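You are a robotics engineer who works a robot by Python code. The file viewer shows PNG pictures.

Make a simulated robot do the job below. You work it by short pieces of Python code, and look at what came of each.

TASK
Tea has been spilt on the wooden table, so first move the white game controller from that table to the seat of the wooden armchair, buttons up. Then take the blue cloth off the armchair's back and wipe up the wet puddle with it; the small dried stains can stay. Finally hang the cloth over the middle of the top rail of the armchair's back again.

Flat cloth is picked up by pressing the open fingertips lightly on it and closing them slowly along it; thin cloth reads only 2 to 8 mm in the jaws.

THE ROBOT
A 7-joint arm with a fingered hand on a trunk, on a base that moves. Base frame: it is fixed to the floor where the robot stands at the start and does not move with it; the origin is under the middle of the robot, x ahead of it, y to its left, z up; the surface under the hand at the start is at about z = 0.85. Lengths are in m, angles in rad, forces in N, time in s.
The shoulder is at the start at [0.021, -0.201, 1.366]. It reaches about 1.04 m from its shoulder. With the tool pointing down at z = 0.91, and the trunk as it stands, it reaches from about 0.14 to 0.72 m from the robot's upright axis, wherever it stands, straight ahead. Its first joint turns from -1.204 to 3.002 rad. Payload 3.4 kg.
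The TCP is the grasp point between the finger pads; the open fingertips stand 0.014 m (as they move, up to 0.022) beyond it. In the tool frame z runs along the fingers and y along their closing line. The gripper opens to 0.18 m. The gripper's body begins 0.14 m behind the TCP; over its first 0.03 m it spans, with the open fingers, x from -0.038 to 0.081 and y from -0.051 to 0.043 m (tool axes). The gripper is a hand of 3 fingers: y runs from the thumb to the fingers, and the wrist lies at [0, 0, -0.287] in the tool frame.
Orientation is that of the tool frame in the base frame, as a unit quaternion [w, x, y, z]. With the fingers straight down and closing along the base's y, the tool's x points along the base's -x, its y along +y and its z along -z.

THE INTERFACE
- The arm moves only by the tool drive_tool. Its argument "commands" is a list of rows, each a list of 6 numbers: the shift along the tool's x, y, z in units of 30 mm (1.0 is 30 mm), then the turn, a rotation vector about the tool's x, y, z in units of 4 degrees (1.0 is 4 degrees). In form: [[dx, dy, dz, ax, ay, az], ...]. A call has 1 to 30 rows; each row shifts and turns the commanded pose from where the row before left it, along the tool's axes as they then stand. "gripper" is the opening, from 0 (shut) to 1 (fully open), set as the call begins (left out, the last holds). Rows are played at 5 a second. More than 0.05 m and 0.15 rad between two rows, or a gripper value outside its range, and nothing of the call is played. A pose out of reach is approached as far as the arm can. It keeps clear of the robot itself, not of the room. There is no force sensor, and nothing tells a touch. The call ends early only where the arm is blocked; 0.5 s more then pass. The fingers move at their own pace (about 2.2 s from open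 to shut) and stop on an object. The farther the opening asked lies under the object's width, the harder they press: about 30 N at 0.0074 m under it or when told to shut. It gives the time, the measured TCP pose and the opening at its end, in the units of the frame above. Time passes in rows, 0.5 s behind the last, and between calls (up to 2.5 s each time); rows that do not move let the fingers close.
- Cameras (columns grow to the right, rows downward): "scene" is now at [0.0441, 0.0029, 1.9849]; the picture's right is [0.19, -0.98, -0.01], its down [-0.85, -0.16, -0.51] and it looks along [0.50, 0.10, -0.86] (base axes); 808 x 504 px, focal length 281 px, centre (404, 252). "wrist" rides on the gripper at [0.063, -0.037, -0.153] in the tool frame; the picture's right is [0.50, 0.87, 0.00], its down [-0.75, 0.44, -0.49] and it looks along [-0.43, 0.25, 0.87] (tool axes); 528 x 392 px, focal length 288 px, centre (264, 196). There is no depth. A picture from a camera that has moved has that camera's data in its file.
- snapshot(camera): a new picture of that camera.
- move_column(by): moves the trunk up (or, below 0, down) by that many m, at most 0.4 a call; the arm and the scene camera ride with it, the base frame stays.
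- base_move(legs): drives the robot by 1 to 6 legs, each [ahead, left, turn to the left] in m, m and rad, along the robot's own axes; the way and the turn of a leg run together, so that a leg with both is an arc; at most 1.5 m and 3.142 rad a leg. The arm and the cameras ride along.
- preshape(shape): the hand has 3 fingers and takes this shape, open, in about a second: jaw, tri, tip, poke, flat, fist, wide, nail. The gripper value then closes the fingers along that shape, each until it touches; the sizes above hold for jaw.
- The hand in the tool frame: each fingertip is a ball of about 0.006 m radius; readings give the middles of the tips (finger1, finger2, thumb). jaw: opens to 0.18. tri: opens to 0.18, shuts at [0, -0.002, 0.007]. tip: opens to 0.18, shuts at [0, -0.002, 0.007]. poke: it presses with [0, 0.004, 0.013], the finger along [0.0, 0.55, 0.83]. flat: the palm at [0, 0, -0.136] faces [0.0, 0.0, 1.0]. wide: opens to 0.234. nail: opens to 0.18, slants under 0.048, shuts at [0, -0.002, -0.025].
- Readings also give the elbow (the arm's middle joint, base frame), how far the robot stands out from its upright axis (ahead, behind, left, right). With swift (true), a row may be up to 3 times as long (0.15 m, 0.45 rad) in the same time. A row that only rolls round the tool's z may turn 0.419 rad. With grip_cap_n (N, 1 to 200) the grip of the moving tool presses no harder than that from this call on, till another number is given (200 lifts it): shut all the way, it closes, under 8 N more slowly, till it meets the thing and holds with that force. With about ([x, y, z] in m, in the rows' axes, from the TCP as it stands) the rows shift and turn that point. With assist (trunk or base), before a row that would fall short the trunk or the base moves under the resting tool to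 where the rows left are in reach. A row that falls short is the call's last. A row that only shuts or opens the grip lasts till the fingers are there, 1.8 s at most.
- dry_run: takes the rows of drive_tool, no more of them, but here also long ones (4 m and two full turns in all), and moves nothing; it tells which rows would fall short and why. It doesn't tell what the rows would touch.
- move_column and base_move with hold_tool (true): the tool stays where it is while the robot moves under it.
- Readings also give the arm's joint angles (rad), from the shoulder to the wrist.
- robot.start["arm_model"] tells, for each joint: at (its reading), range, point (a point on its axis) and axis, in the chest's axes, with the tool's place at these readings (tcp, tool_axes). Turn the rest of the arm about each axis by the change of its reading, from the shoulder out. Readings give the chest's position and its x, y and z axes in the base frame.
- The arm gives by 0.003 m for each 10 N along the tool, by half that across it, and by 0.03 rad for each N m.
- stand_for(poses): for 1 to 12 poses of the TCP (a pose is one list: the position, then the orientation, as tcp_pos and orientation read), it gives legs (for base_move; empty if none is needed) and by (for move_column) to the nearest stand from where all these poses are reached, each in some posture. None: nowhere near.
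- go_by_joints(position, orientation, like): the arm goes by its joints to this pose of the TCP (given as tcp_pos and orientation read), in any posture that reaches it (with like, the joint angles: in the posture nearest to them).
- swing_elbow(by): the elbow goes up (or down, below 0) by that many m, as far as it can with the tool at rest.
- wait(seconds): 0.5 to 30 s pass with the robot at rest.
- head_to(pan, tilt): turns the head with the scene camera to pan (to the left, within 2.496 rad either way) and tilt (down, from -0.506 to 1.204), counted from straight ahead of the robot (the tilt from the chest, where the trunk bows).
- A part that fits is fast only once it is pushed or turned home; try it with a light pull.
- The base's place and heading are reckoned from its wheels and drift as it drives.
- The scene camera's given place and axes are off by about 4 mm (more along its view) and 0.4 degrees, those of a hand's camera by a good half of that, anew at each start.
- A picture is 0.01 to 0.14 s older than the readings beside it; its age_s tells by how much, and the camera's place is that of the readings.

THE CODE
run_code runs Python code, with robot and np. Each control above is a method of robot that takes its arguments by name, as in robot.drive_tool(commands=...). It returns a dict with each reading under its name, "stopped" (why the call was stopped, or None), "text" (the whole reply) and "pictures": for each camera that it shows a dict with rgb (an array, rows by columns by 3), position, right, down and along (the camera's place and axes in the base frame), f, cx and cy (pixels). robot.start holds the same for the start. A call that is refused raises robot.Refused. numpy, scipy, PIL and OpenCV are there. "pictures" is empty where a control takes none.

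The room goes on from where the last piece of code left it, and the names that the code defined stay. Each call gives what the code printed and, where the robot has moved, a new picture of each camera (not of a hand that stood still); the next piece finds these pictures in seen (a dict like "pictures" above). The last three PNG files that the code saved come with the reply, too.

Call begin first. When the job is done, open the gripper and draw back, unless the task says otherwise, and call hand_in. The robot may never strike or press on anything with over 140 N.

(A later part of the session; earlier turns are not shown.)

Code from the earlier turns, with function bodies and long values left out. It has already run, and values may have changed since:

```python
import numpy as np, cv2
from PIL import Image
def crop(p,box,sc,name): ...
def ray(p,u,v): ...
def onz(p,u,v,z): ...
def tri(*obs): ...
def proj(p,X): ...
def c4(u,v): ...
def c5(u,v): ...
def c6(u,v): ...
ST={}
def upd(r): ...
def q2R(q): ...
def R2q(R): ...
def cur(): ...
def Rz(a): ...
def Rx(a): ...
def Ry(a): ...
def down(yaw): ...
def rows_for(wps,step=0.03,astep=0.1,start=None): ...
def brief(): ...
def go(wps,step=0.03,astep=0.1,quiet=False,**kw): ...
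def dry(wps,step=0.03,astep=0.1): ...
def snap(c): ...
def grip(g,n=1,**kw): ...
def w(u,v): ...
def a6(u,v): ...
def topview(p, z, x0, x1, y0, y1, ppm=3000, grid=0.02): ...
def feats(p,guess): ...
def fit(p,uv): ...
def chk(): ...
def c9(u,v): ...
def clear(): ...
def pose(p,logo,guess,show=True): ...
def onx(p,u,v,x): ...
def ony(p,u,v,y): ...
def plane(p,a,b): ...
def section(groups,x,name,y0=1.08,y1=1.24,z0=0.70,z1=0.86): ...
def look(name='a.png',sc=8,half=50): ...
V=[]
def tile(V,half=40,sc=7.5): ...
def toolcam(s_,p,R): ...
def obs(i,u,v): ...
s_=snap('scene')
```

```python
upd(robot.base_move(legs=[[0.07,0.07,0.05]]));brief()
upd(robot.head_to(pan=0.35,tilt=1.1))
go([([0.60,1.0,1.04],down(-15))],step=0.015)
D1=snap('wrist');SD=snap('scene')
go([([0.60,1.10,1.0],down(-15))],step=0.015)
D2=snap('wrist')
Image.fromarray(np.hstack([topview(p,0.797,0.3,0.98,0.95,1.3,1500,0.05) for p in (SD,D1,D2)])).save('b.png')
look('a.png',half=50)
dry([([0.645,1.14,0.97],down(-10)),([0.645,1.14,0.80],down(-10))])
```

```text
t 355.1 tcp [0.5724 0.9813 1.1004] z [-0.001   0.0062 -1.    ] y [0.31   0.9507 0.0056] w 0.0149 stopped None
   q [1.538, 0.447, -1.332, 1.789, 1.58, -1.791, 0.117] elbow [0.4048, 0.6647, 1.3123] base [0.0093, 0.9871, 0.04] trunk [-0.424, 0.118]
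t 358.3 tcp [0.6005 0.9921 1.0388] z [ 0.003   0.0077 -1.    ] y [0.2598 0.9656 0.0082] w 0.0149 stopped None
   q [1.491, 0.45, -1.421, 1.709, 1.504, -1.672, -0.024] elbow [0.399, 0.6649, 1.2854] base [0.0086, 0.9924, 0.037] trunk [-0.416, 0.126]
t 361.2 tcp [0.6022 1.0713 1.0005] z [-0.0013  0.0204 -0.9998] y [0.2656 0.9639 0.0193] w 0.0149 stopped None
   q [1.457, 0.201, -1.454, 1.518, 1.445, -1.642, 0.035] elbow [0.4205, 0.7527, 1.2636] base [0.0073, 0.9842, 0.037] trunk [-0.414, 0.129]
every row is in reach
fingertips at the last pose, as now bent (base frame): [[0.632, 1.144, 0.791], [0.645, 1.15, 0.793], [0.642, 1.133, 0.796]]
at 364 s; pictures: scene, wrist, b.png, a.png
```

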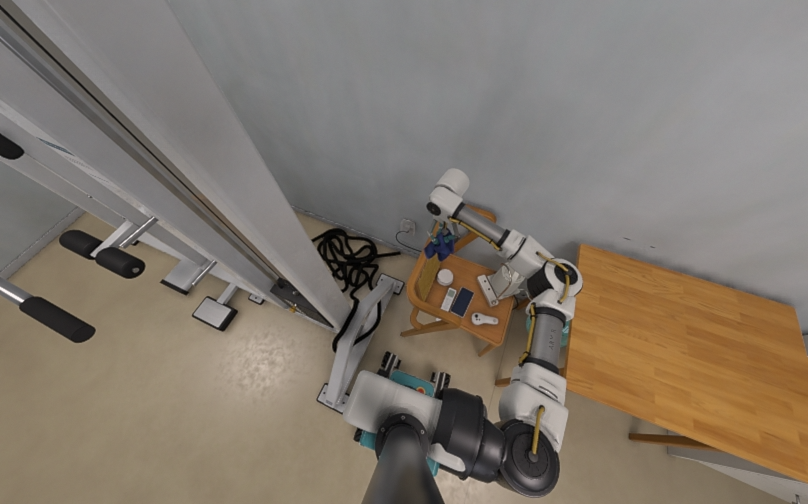

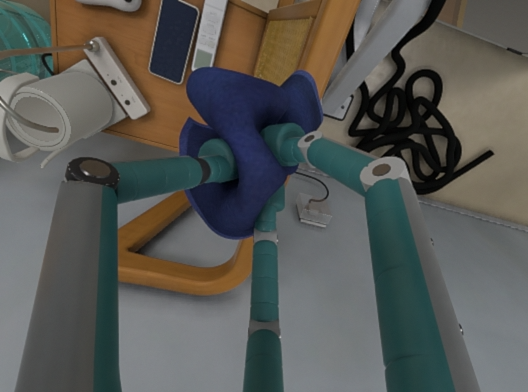

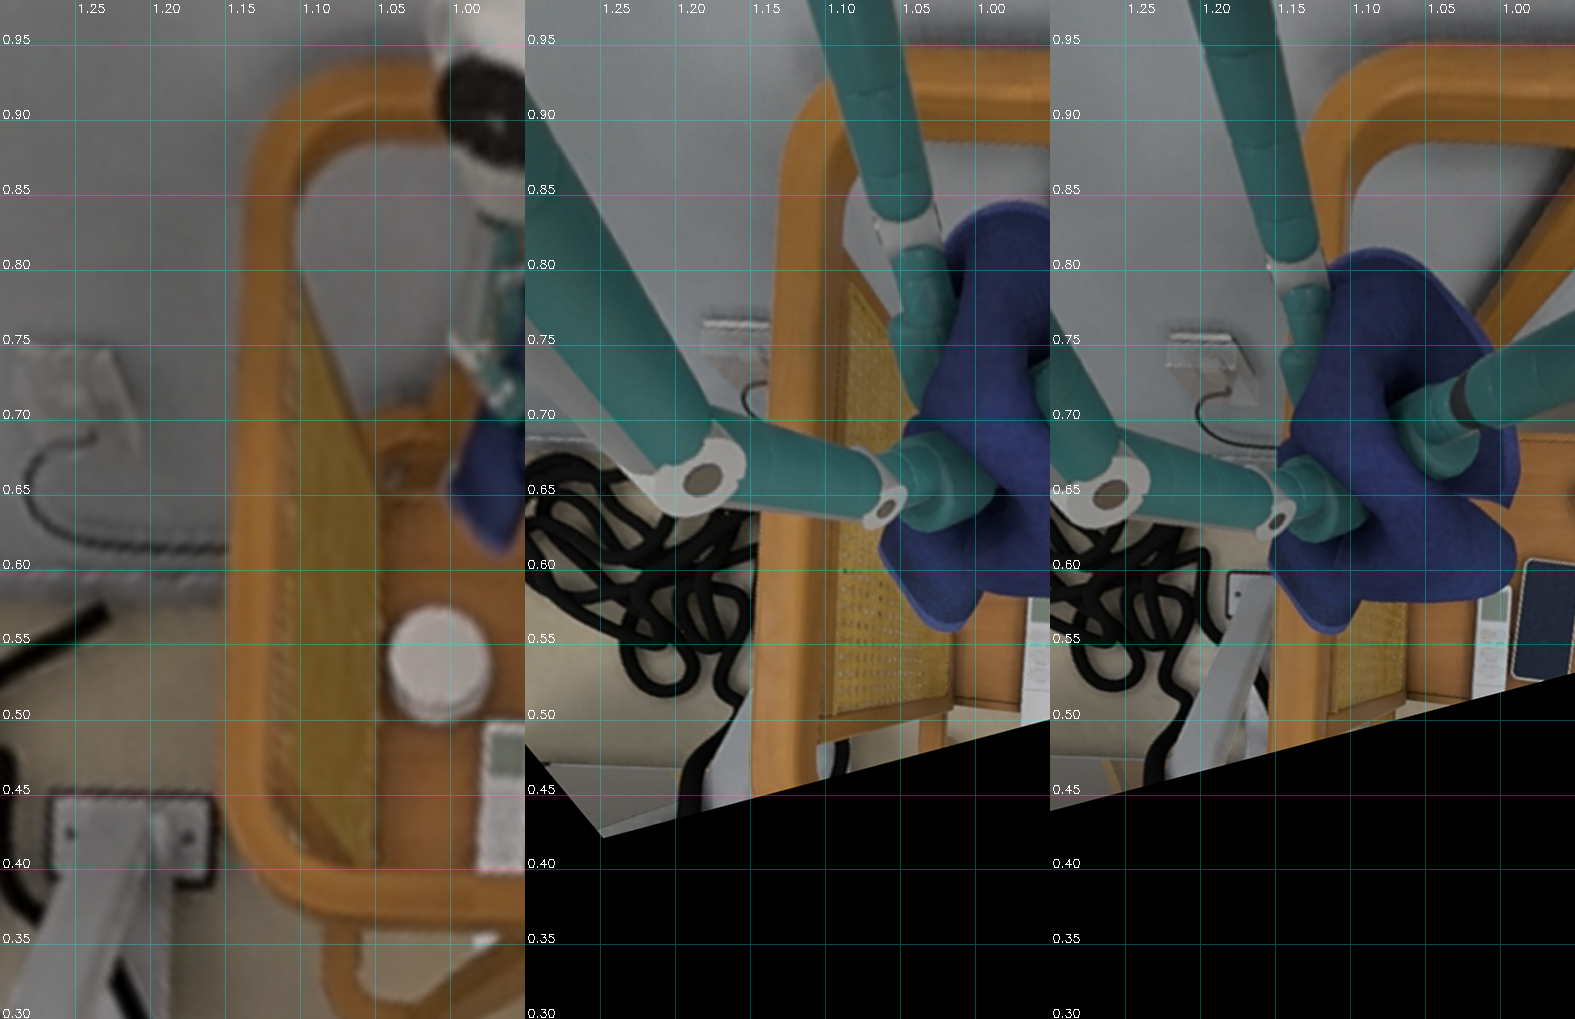

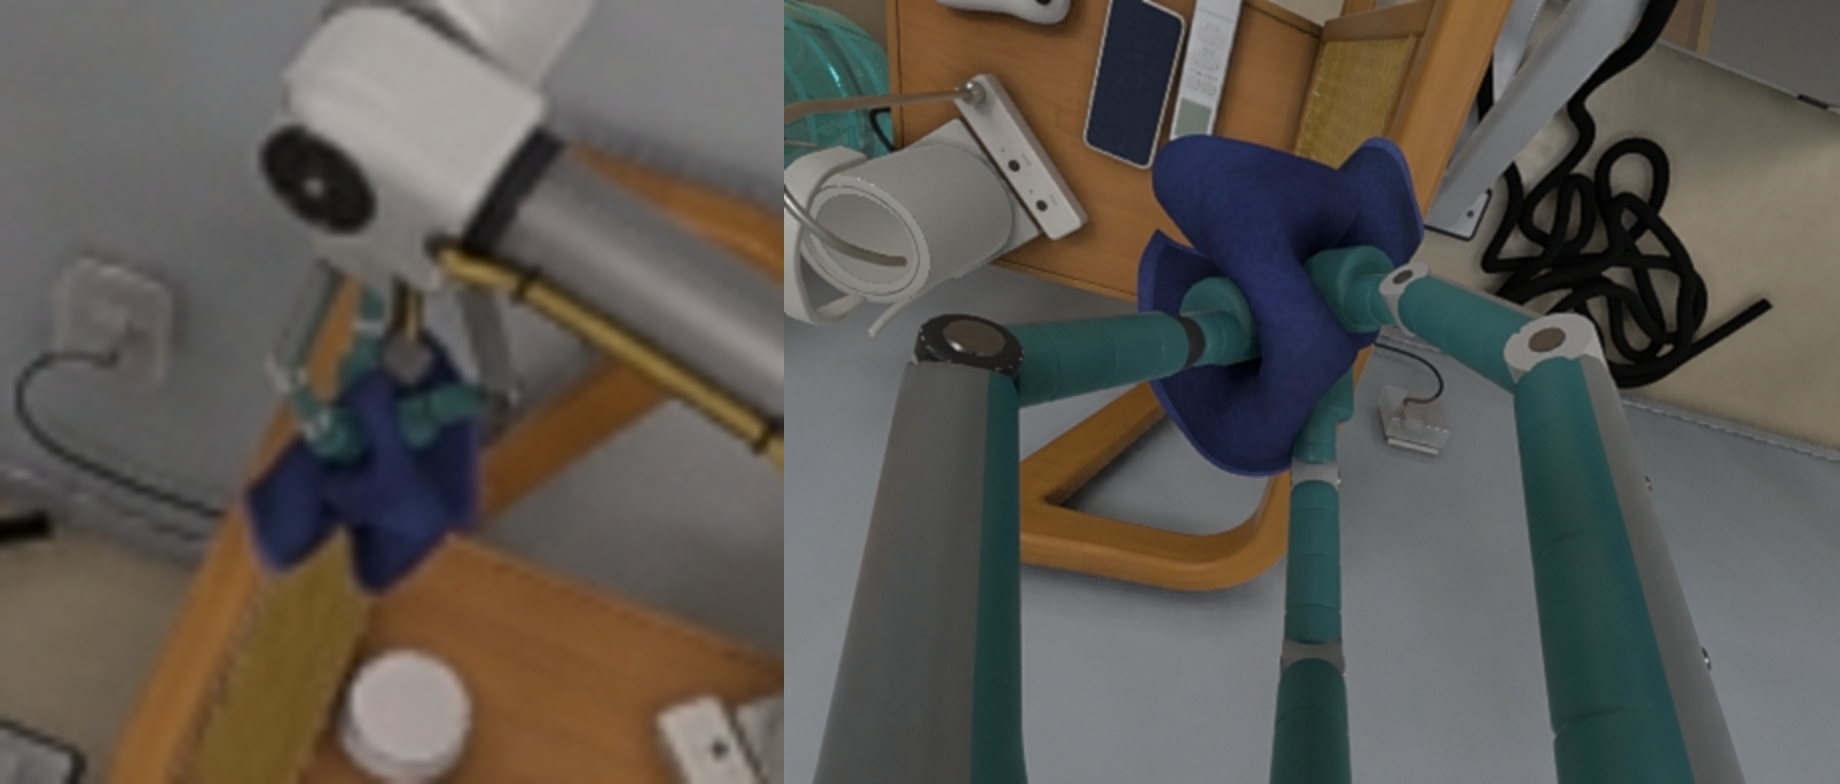

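```python
for i in range(3):
    upd(robot.wait(seconds=2));brief()
print(ST['chest position'],ST['chest axes'],ST['stands out'])
s_=snap('scene')
Image.fromarray(topview(s_,0.02,-0.4,0.8,0.4,1.6,800,0.1)).save('a.png')
```

```text
t 367.4 tcp [0.6021 1.0814 1.001 ] z [-0.0024  0.0124 -0.9999] y [0.2618 0.9651 0.0114] w 0.0149 stopped None
   q [1.459, 0.194, -1.454, 1.51, 1.447, -1.646, 0.033] elbow [0.4191, 0.7588, 1.2638] base [0.0072, 0.9886, 0.033] trunk [-0.414, 0.129]
t 369.4 tcp [0.6021 1.0814 1.001 ] z [-0.0024  0.0124 -0.9999] y [0.2618 0.9651 0.0114] w 0.0149 stopped None
   q [1.459, 0.194, -1.454, 1.51, 1.447, -1.646, 0.033] elbow [0.4191, 0.7588, 1.2638] base [0.0072, 0.9885, 0.033] trunk [-0.414, 0.129]
t 371.4 tcp [0.6021 1.0814 1.001 ] z [-0.0024  0.0124 -0.9999] y [0.2618 0.9651 0.0114] w 0.0149 stopped None
   q [1.459, 0.194, -1.454, 1.51, 1.447, -1.646, 0.033] elbow [0.4191, 0.7588, 1.2638] base [0.0072, 0.9886, 0.033] trunk [-0.414, 0.129]
[0.0166, 0.9867, 1.3074] [[0.9993, 0.0342, -0.0147], [-0.0342, 0.9994, 0.002], [0.0148, -0.0015, 0.9999]] [0.655, 0.278, 0.264, 0.314]
at 371 s; pictures: scene, wrist, a.png
```

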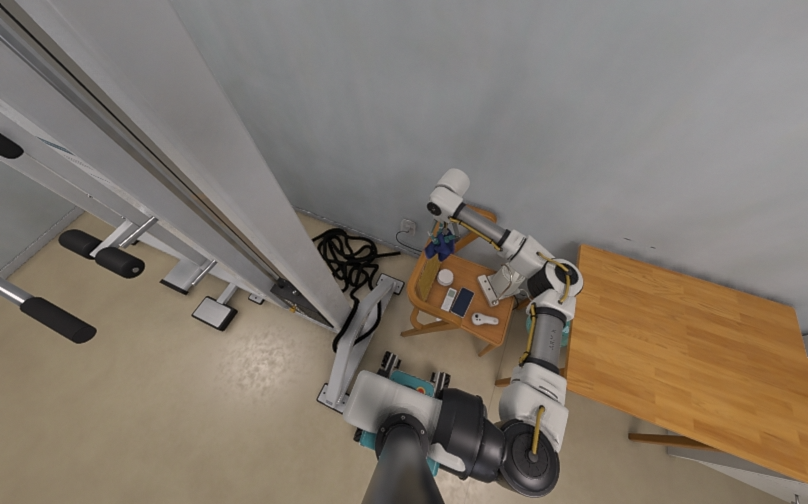

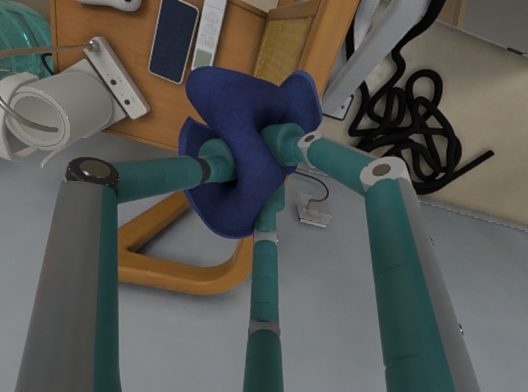

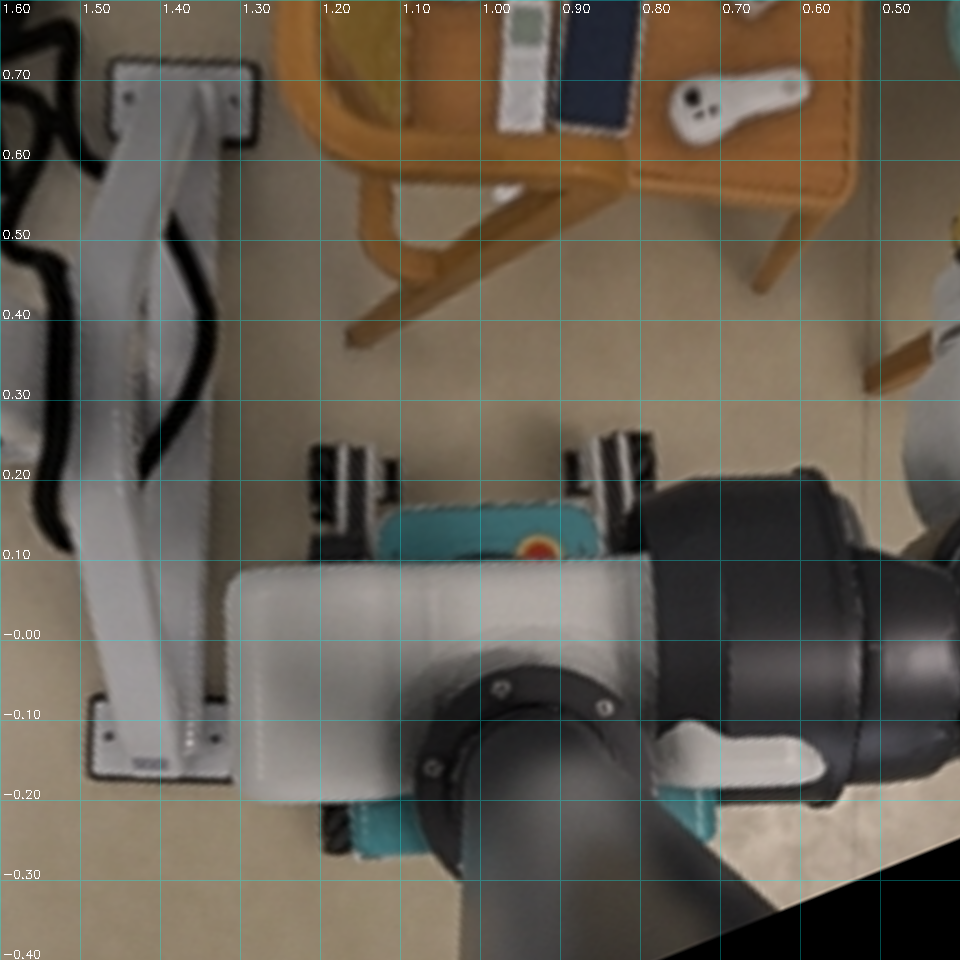

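```python
go([([0.58,1.03,1.0],down(-25))],step=0.012);upd(robot.wait(seconds=1))
D1=snap('wrist');SD=snap('scene')
go([([0.60,1.20,1.0],down(-25))],step=0.012);upd(robot.wait(seconds=1))
D2=snap('wrist')
Image.fromarray(np.hstack([topview(p,0.797,0.3,0.98,0.95,1.3,1500,0.05) for p in (SD,D1,D2)])).save('b.png')
look('a.png',half=50)
```

```text
t 372.9 tcp [0.5792 1.031  0.9986] z [-0.0052 -0.005  -1.    ] y [ 0.4219  0.9066 -0.0067] w 0.0148 stopped None
   q [1.456, 0.333, -1.433, 1.696, 1.459, -1.686, 0.248] elbow [0.4144, 0.7037, 1.2527] base [0.0072, 0.9886, 0.033] trunk [-0.406, 0.137]
t 378.5 tcp [0.6012 1.1998 1.0004] z [ 0.  0. -1.] y [0.4198 0.9076 0.    ] w 0.0147 stopped None
   q [1.484, -0.127, -1.45, 1.168, 1.422, -1.653, 0.182] elbow [0.4141, 0.8822, 1.2639] base [0.0072, 0.9885, 0.033] trunk [-0.406, 0.137]
at 380 s; pictures: scene, wrist, b.png, a.png
```

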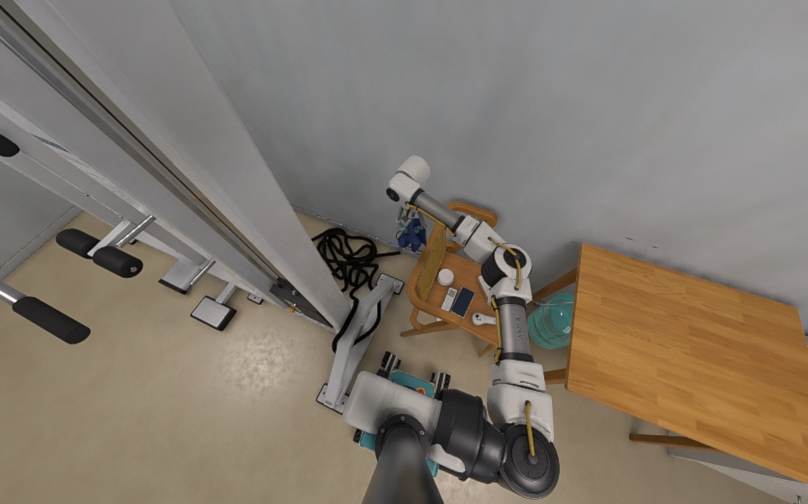

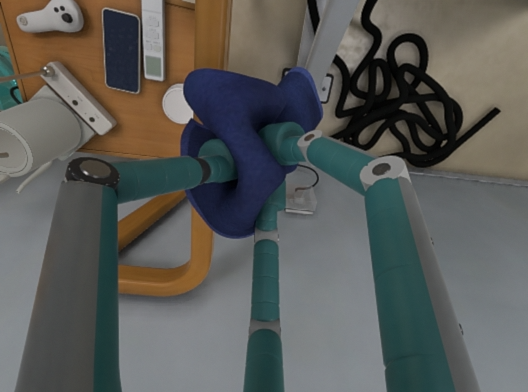

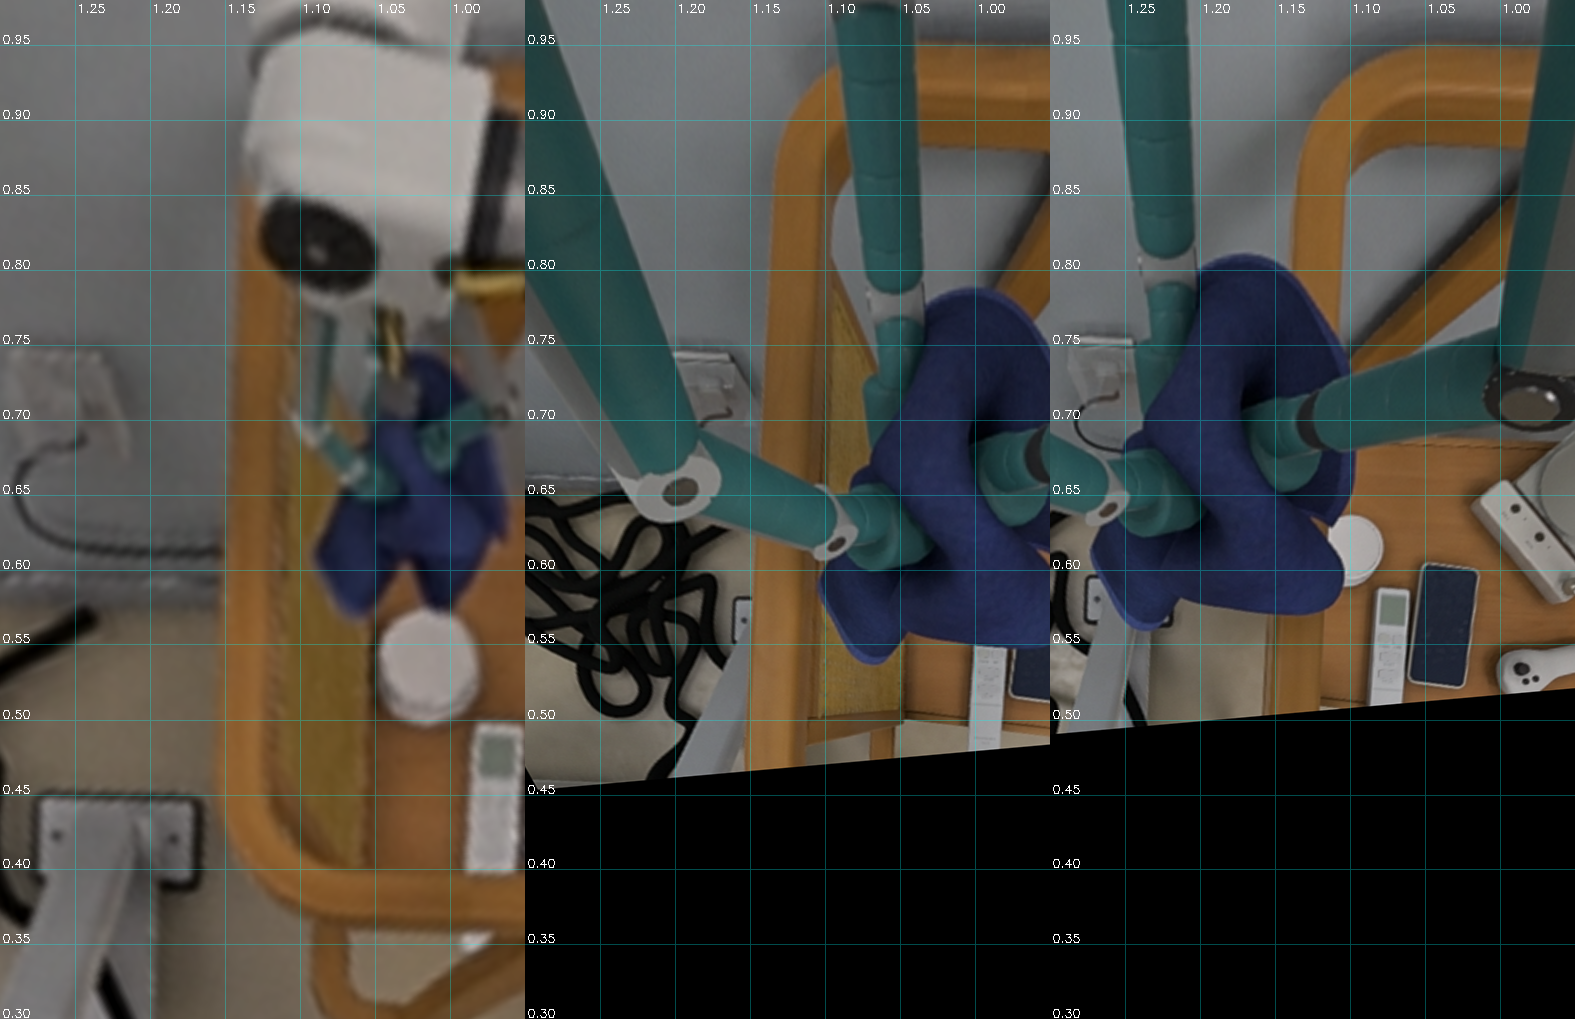

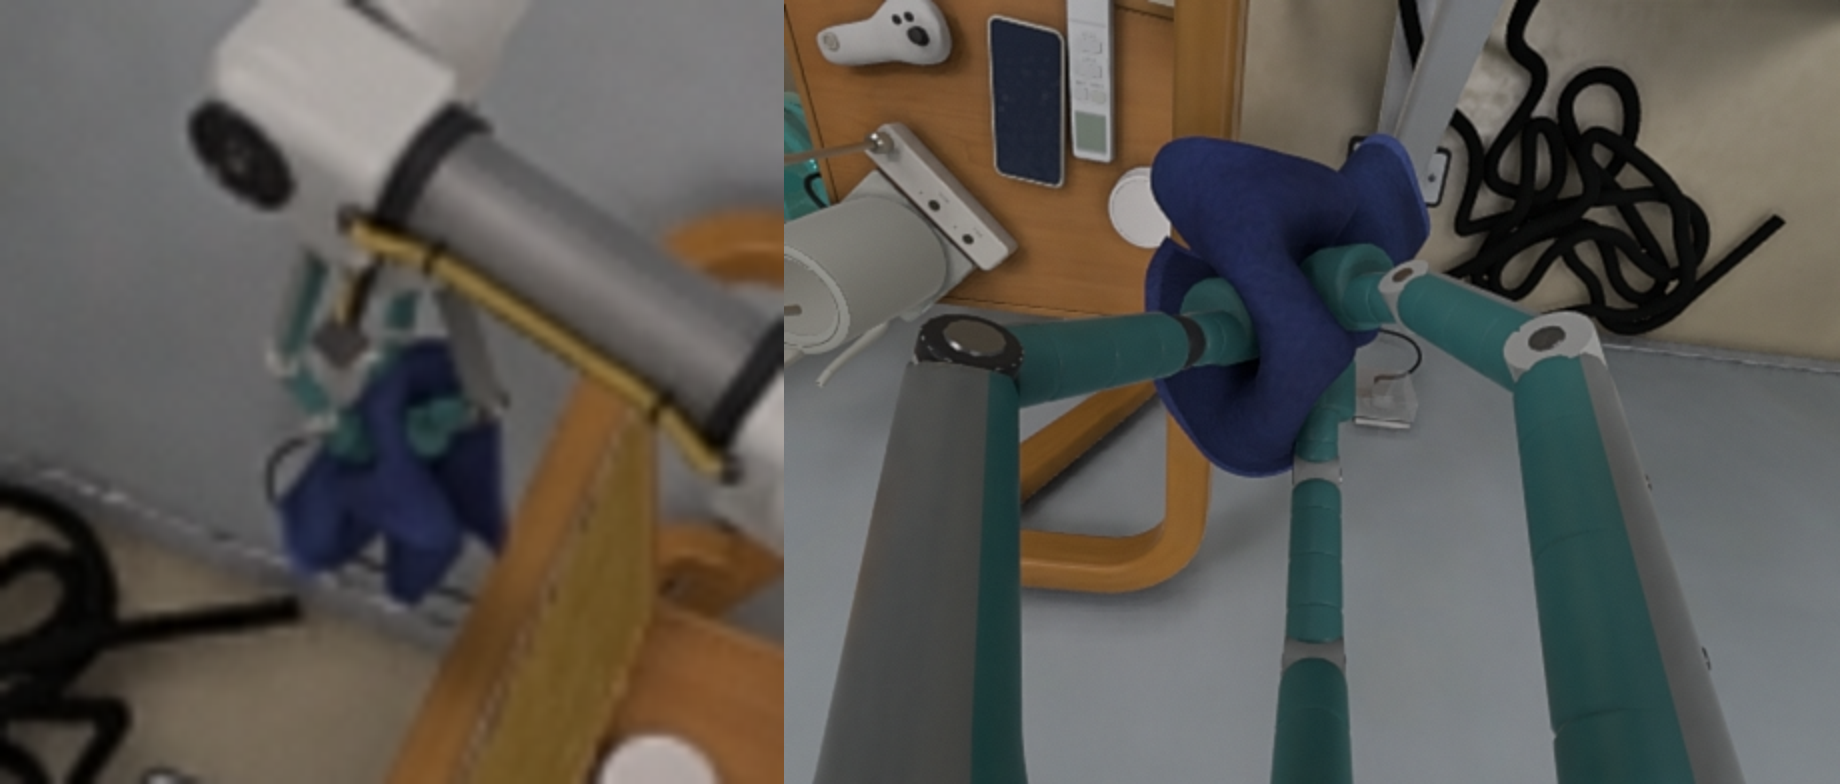

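```python
def mark(name,pts,half=45):
    s_=snap('scene');wr=snap('wrist');p,R=cur();u,v=np.round(proj(s_,p-[0,0,0.06])).astype(int);sc=784/(2*half)
    A=np.array(Image.fromarray(s_['rgb']).crop((u-half,v-half,u+half,v+half)).resize((784,784),Image.BICUBIC))
    B=np.array(Image.fromarray(wr['rgb']).resize((1056,784),Image.BICUBIC))
    for X in pts:
        a=(proj(s_,X)-[u-half,v-half])*sc;cv2.circle(A,tuple(int(x) for x in a),3,(255,255,0),-1)
        a=proj(wr,X)*2;cv2.circle(B,tuple(int(x) for x in a),3,(255,255,0),-1)
    Image.fromarray(np.hstack([A,B])).save(name);s_['o']=(u-half,v-half,sc);return s_,wr
railpts=[(x,1.130-(x-0.655)*0.04,0.80) for x in (0.505,0.555,0.605,0.655,0.705,0.755,0.805)]
go([([0.655,1.11,0.99],down(-8))],step=0.01);upd(robot.wait(seconds=0.6))
E0=mark('a.png',railpts)
go([([0.655,1.09,0.98],Rx(20)@down(-8))],step=0.008,astep=0.04);upd(robot.wait(seconds=0.6))
E1=mark('b.png',railpts)
```

```text
t 382.4 tcp [0.6546 1.109  0.99  ] z [ 0.002  -0.0001 -1.    ] y [0.1437 0.9896 0.0001] w 0.0153 stopped None
   q [1.489, 0.033, -1.463, 1.187, 1.438, -1.632, -0.25] elbow [0.4232, 0.8199, 1.2629] base [0.0072, 0.9885, 0.033] trunk [-0.406, 0.137]
t 385.5 tcp [0.654  1.09   0.9805] z [ 0.0028  0.3434 -0.9392] y [0.1414 0.9296 0.3403] w 0.0147 stopped None
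   q [1.358, 0.309, -1.332, 1.449, 1.475, -1.389, -0.3] elbow [0.4084, 0.7125, 1.2218] base [0.0072, 0.9886, 0.033] trunk [-0.406, 0.137]
at 387 s; pictures: scene, wrist, a.png, b.png
```

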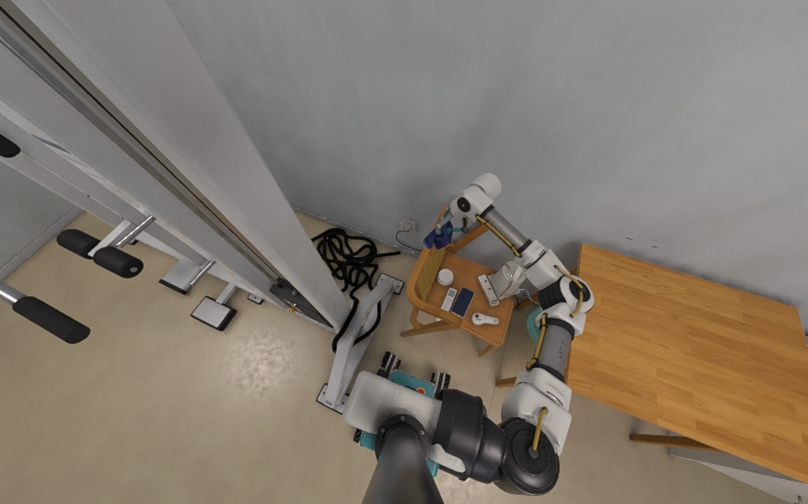

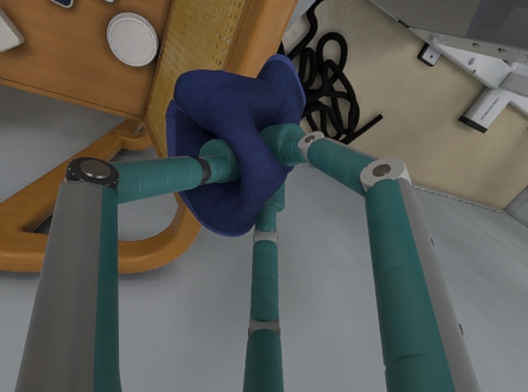

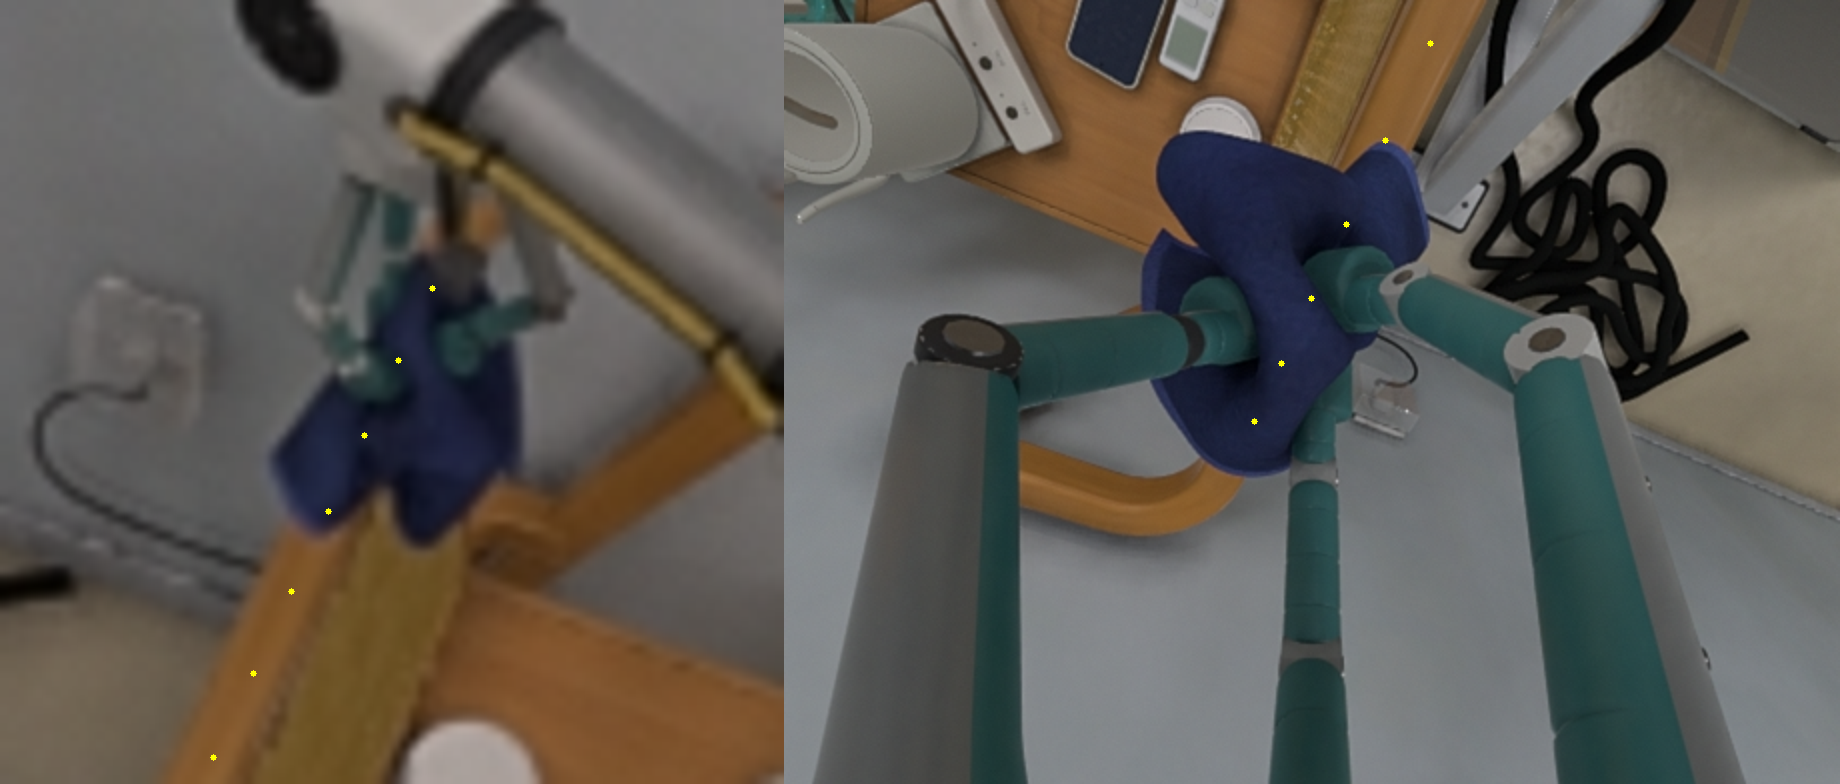

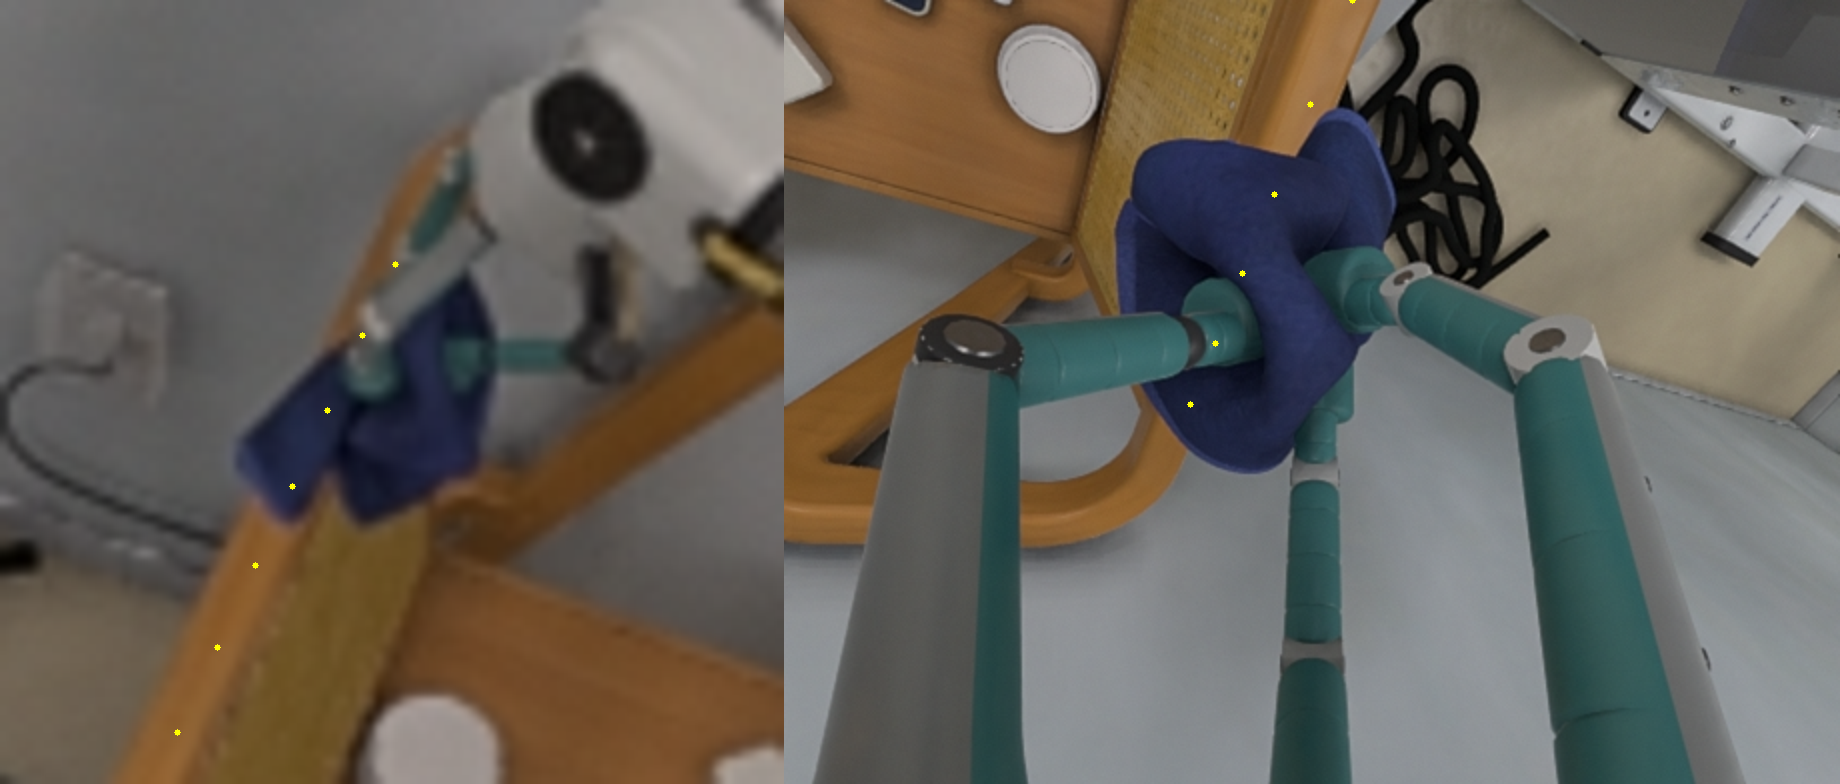

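```python
def so(E,u,v): s_=E[0];return (s_,s_['o'][0]+u/s_['o'][2],s_['o'][1]+v/s_['o'][2])
def wo(E,u,v): return (E[1],(u-784)/2,v/2)
print('B1',*tri(so(E1,290,523),wo(E1,1345,110)));print('B2',*tri(so(E1,238,455),wo(E1,1394,205)));print('F2',*tri(so(E1,478,468),wo(E1,1125,205)))
print('B1',*tri(so(E0,315,535),wo(E0,1385,142)));print('B2',*tri(so(E0,272,462),wo(E0,1428,230)));print('F2',*tri(so(E0,520,470),wo(E0,1163,232)))
RT=Rx(20)@down(-8)
go([([0.66,1.055,0.97],RT),([0.66,1.055,0.935],RT)],step=0.007);upd(robot.wait(seconds=0.6))
mark('a.png',railpts)
go([([0.66,1.10,0.935],RT)],step=0.005);upd(robot.wait(seconds=0.6))
mark('b.png',railpts)
go([([0.66,1.125,0.935],RT)],step=0.005);upd(robot.wait(seconds=0.6))
mark('c.png',railpts);
```

```text
B1 [0.597  1.1171 0.8745] [0.0013 0.0013]
B2 [0.6231 1.1537 0.8782] [0.0035 0.0035]
F2 [0.6622 1.0434 0.8689] [0.0014 0.0014]
B1 [0.6018 1.1227 0.872 ] [0.0011 0.0011]
B2 [0.6279 1.1553 0.8789] [0.0006 0.0006]
F2 [0.6753 1.0424 0.8698] [0.0016 0.0016]
t 389.2 tcp [0.6584 1.0553 0.9357] z [-0.0009  0.3396 -0.9406] y [0.1338 0.9321 0.3364] w 0.0147 stopped None
   q [1.292, 0.36, -1.339, 1.438, 1.447, -1.354, -0.379] elbow [0.3991, 0.6937, 1.2] base [0.0072, 0.9886, 0.033] trunk [-0.399, 0.143]
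t 392.5 tcp [0.6623 1.0996 0.9345] z [ 0.0008  0.3395 -0.9406] y [0.1436 0.9308 0.3361] w 0.0146 stopped None
   q [1.295, 0.257, -1.344, 1.358, 1.422, -1.347, -0.347] elbow [0.4072, 0.7334, 1.1979] base [0.0072, 0.9885, 0.033] trunk [-0.405, 0.137]
t 395.3 tcp [0.6599 1.1248 0.9366] z [ 0.0014  0.3395 -0.9406] y [0.1354 0.9319 0.3365] w 0.0146 stopped None
   q [1.299, 0.206, -1.347, 1.326, 1.41, -1.344, -0.339] elbow [0.4119, 0.752, 1.1954] base [0.0072, 0.9886, 0.033] trunk [-0.405, 0.137]
at 396 s; pictures: scene, wrist, a.png, b.png, c.png
```

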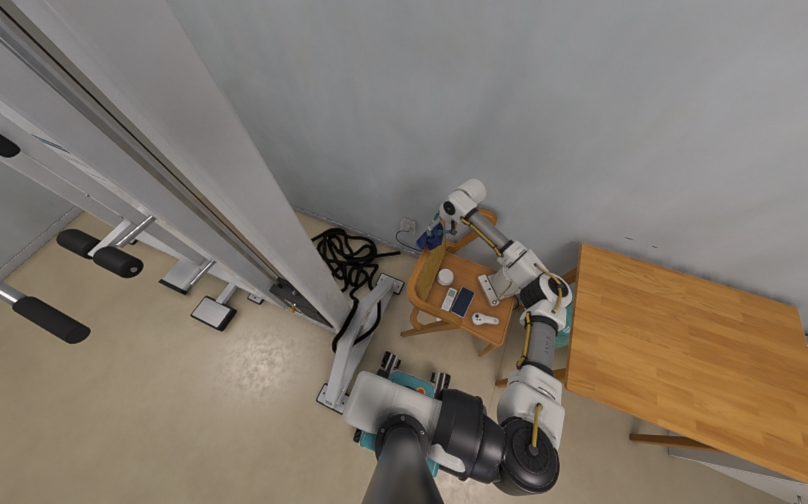

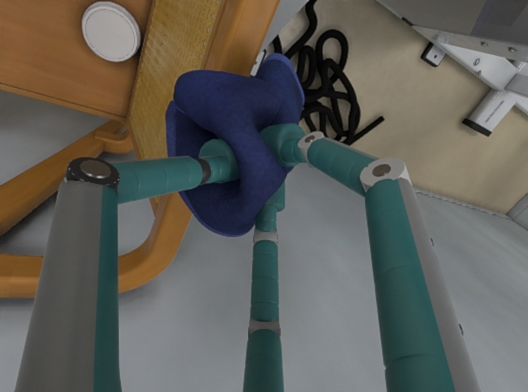

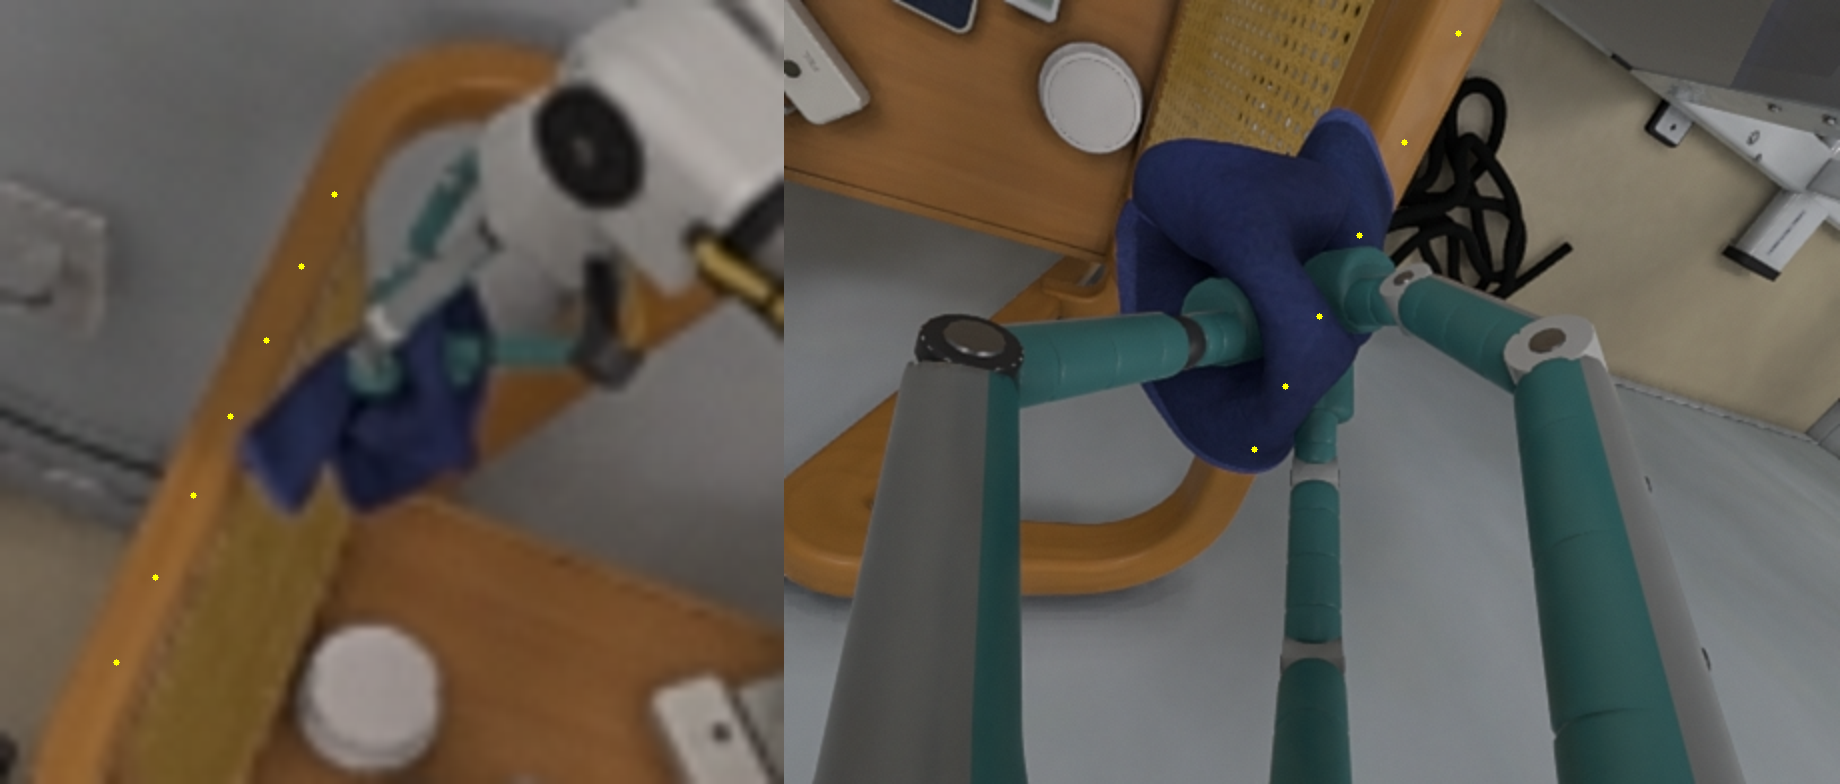

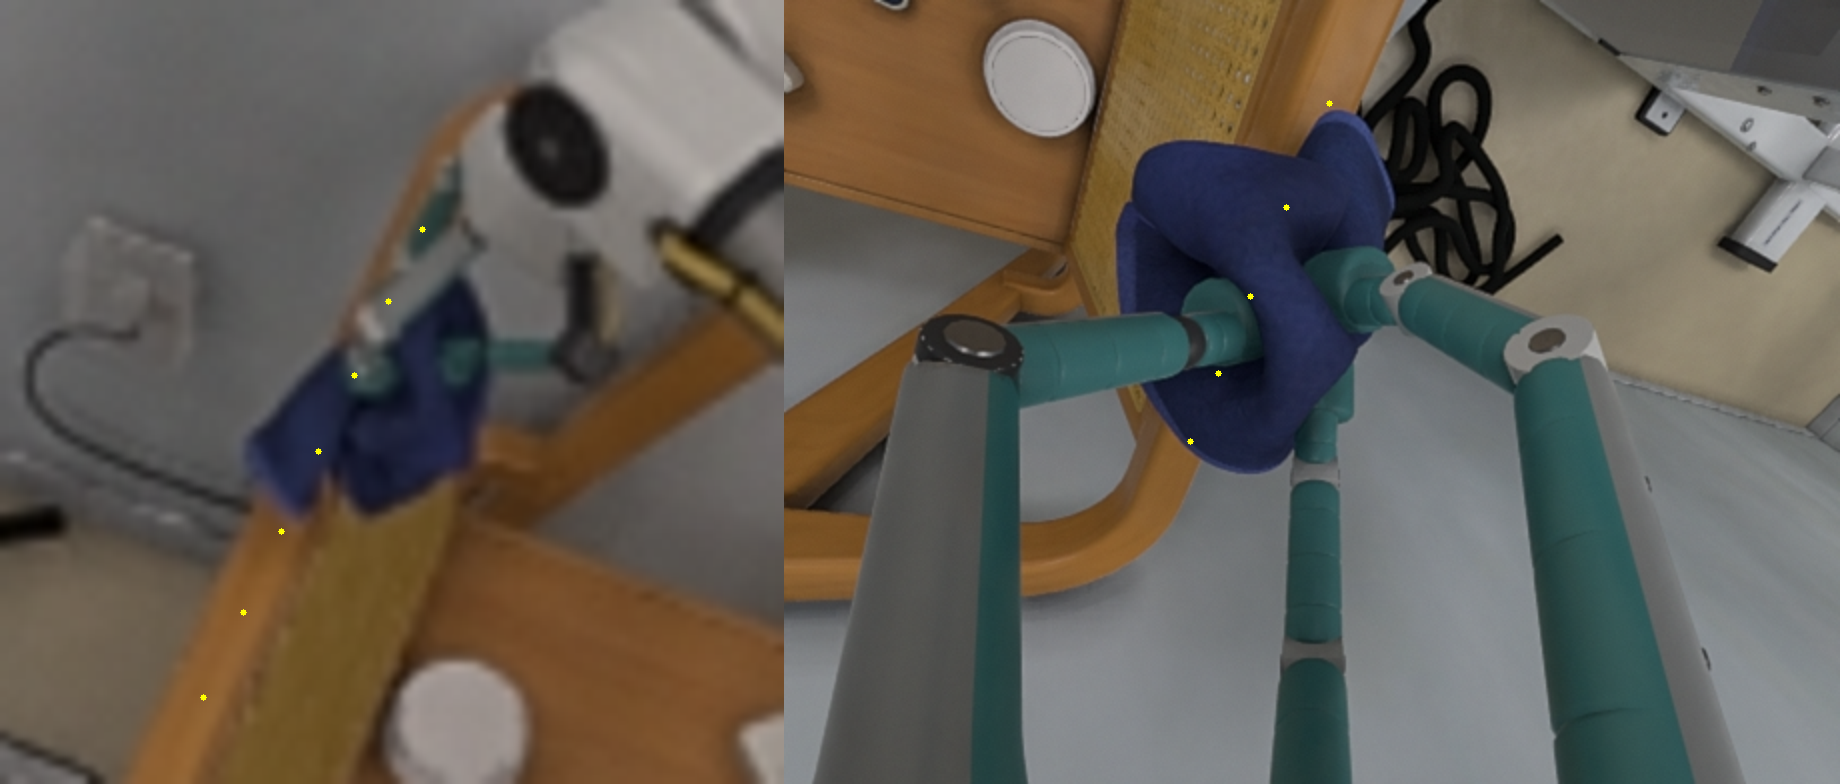

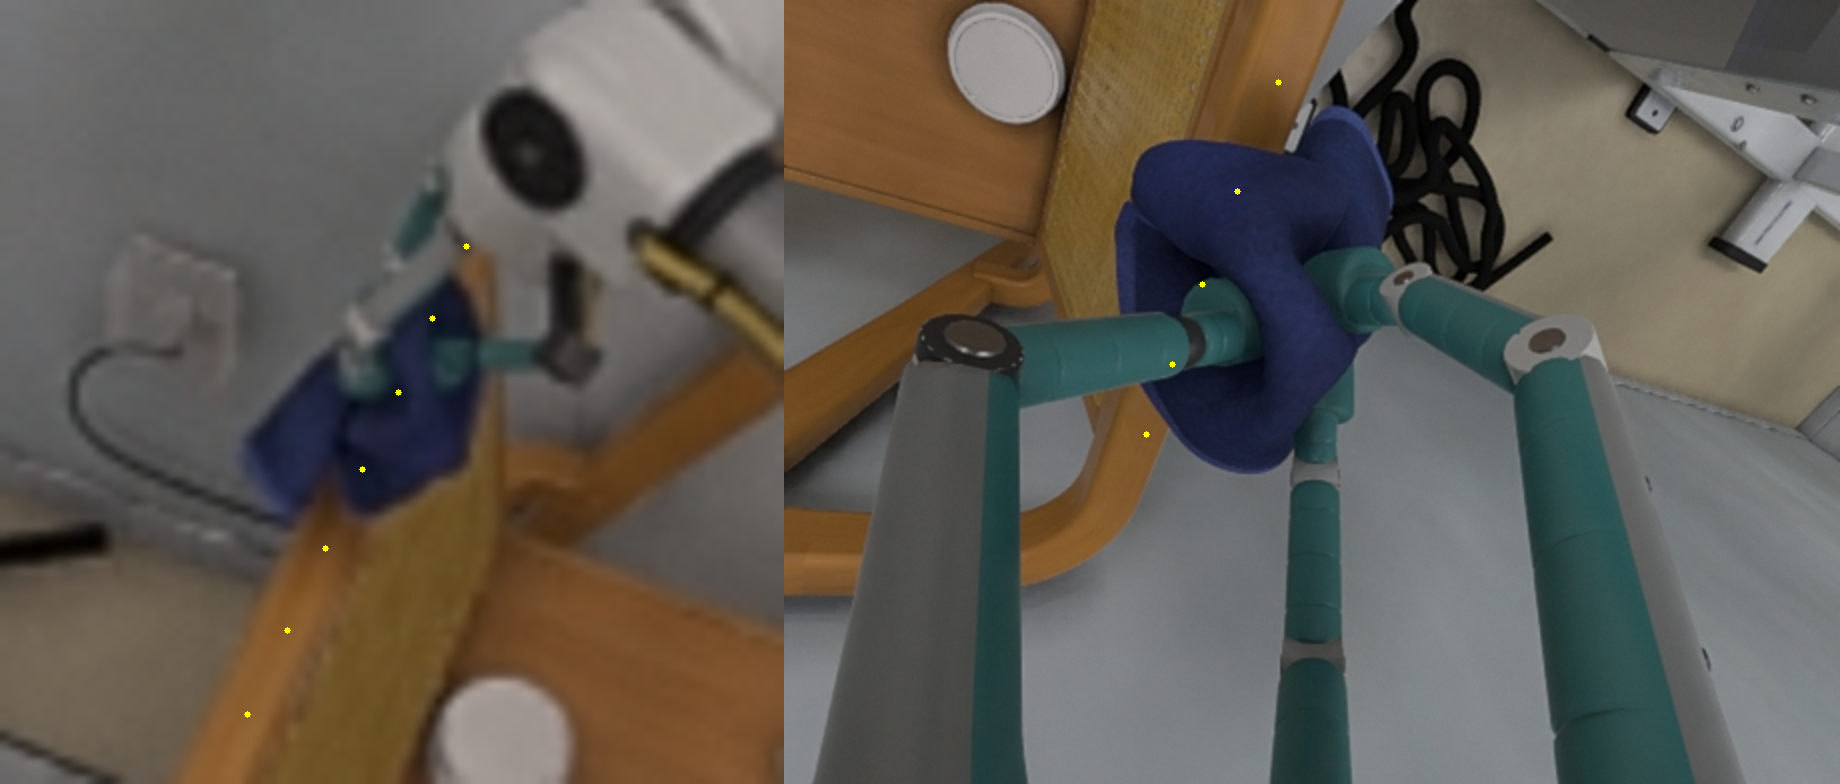

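```python
go([([0.665,1.112,0.935],RT),([0.665,1.112,0.912],RT)],step=0.004);upd(robot.wait(seconds=0.6))
mark('a.png',railpts)
go([([0.665,1.135,0.910],RT)],step=0.004);upd(robot.wait(seconds=0.6))
mark('b.png',railpts);
```

```text
t 398.7 tcp [0.6644 1.1121 0.9108] z [ 0.0001  0.3491 -0.9371] y [0.1358 0.9284 0.3459] w 0.0146 stopped None
   q [1.262, 0.222, -1.346, 1.304, 1.4, -1.316, -0.384] elbow [0.4041, 0.7461, 1.1848] base [0.0072, 0.9886, 0.033] trunk [-0.405, 0.137]
t 401.1 tcp [0.666  1.1346 0.9103] z [-0.0013  0.3418 -0.9398] y [0.1421 0.9303 0.3382] w 0.0146 stopped None
   q [1.279, 0.162, -1.37, 1.243, 1.405, -1.304, -0.37] elbow [0.4097, 0.7722, 1.1893] base [0.0072, 0.9886, 0.033] trunk [-0.405, 0.137]
at 402 s; pictures: scene, wrist, a.png, b.png
```

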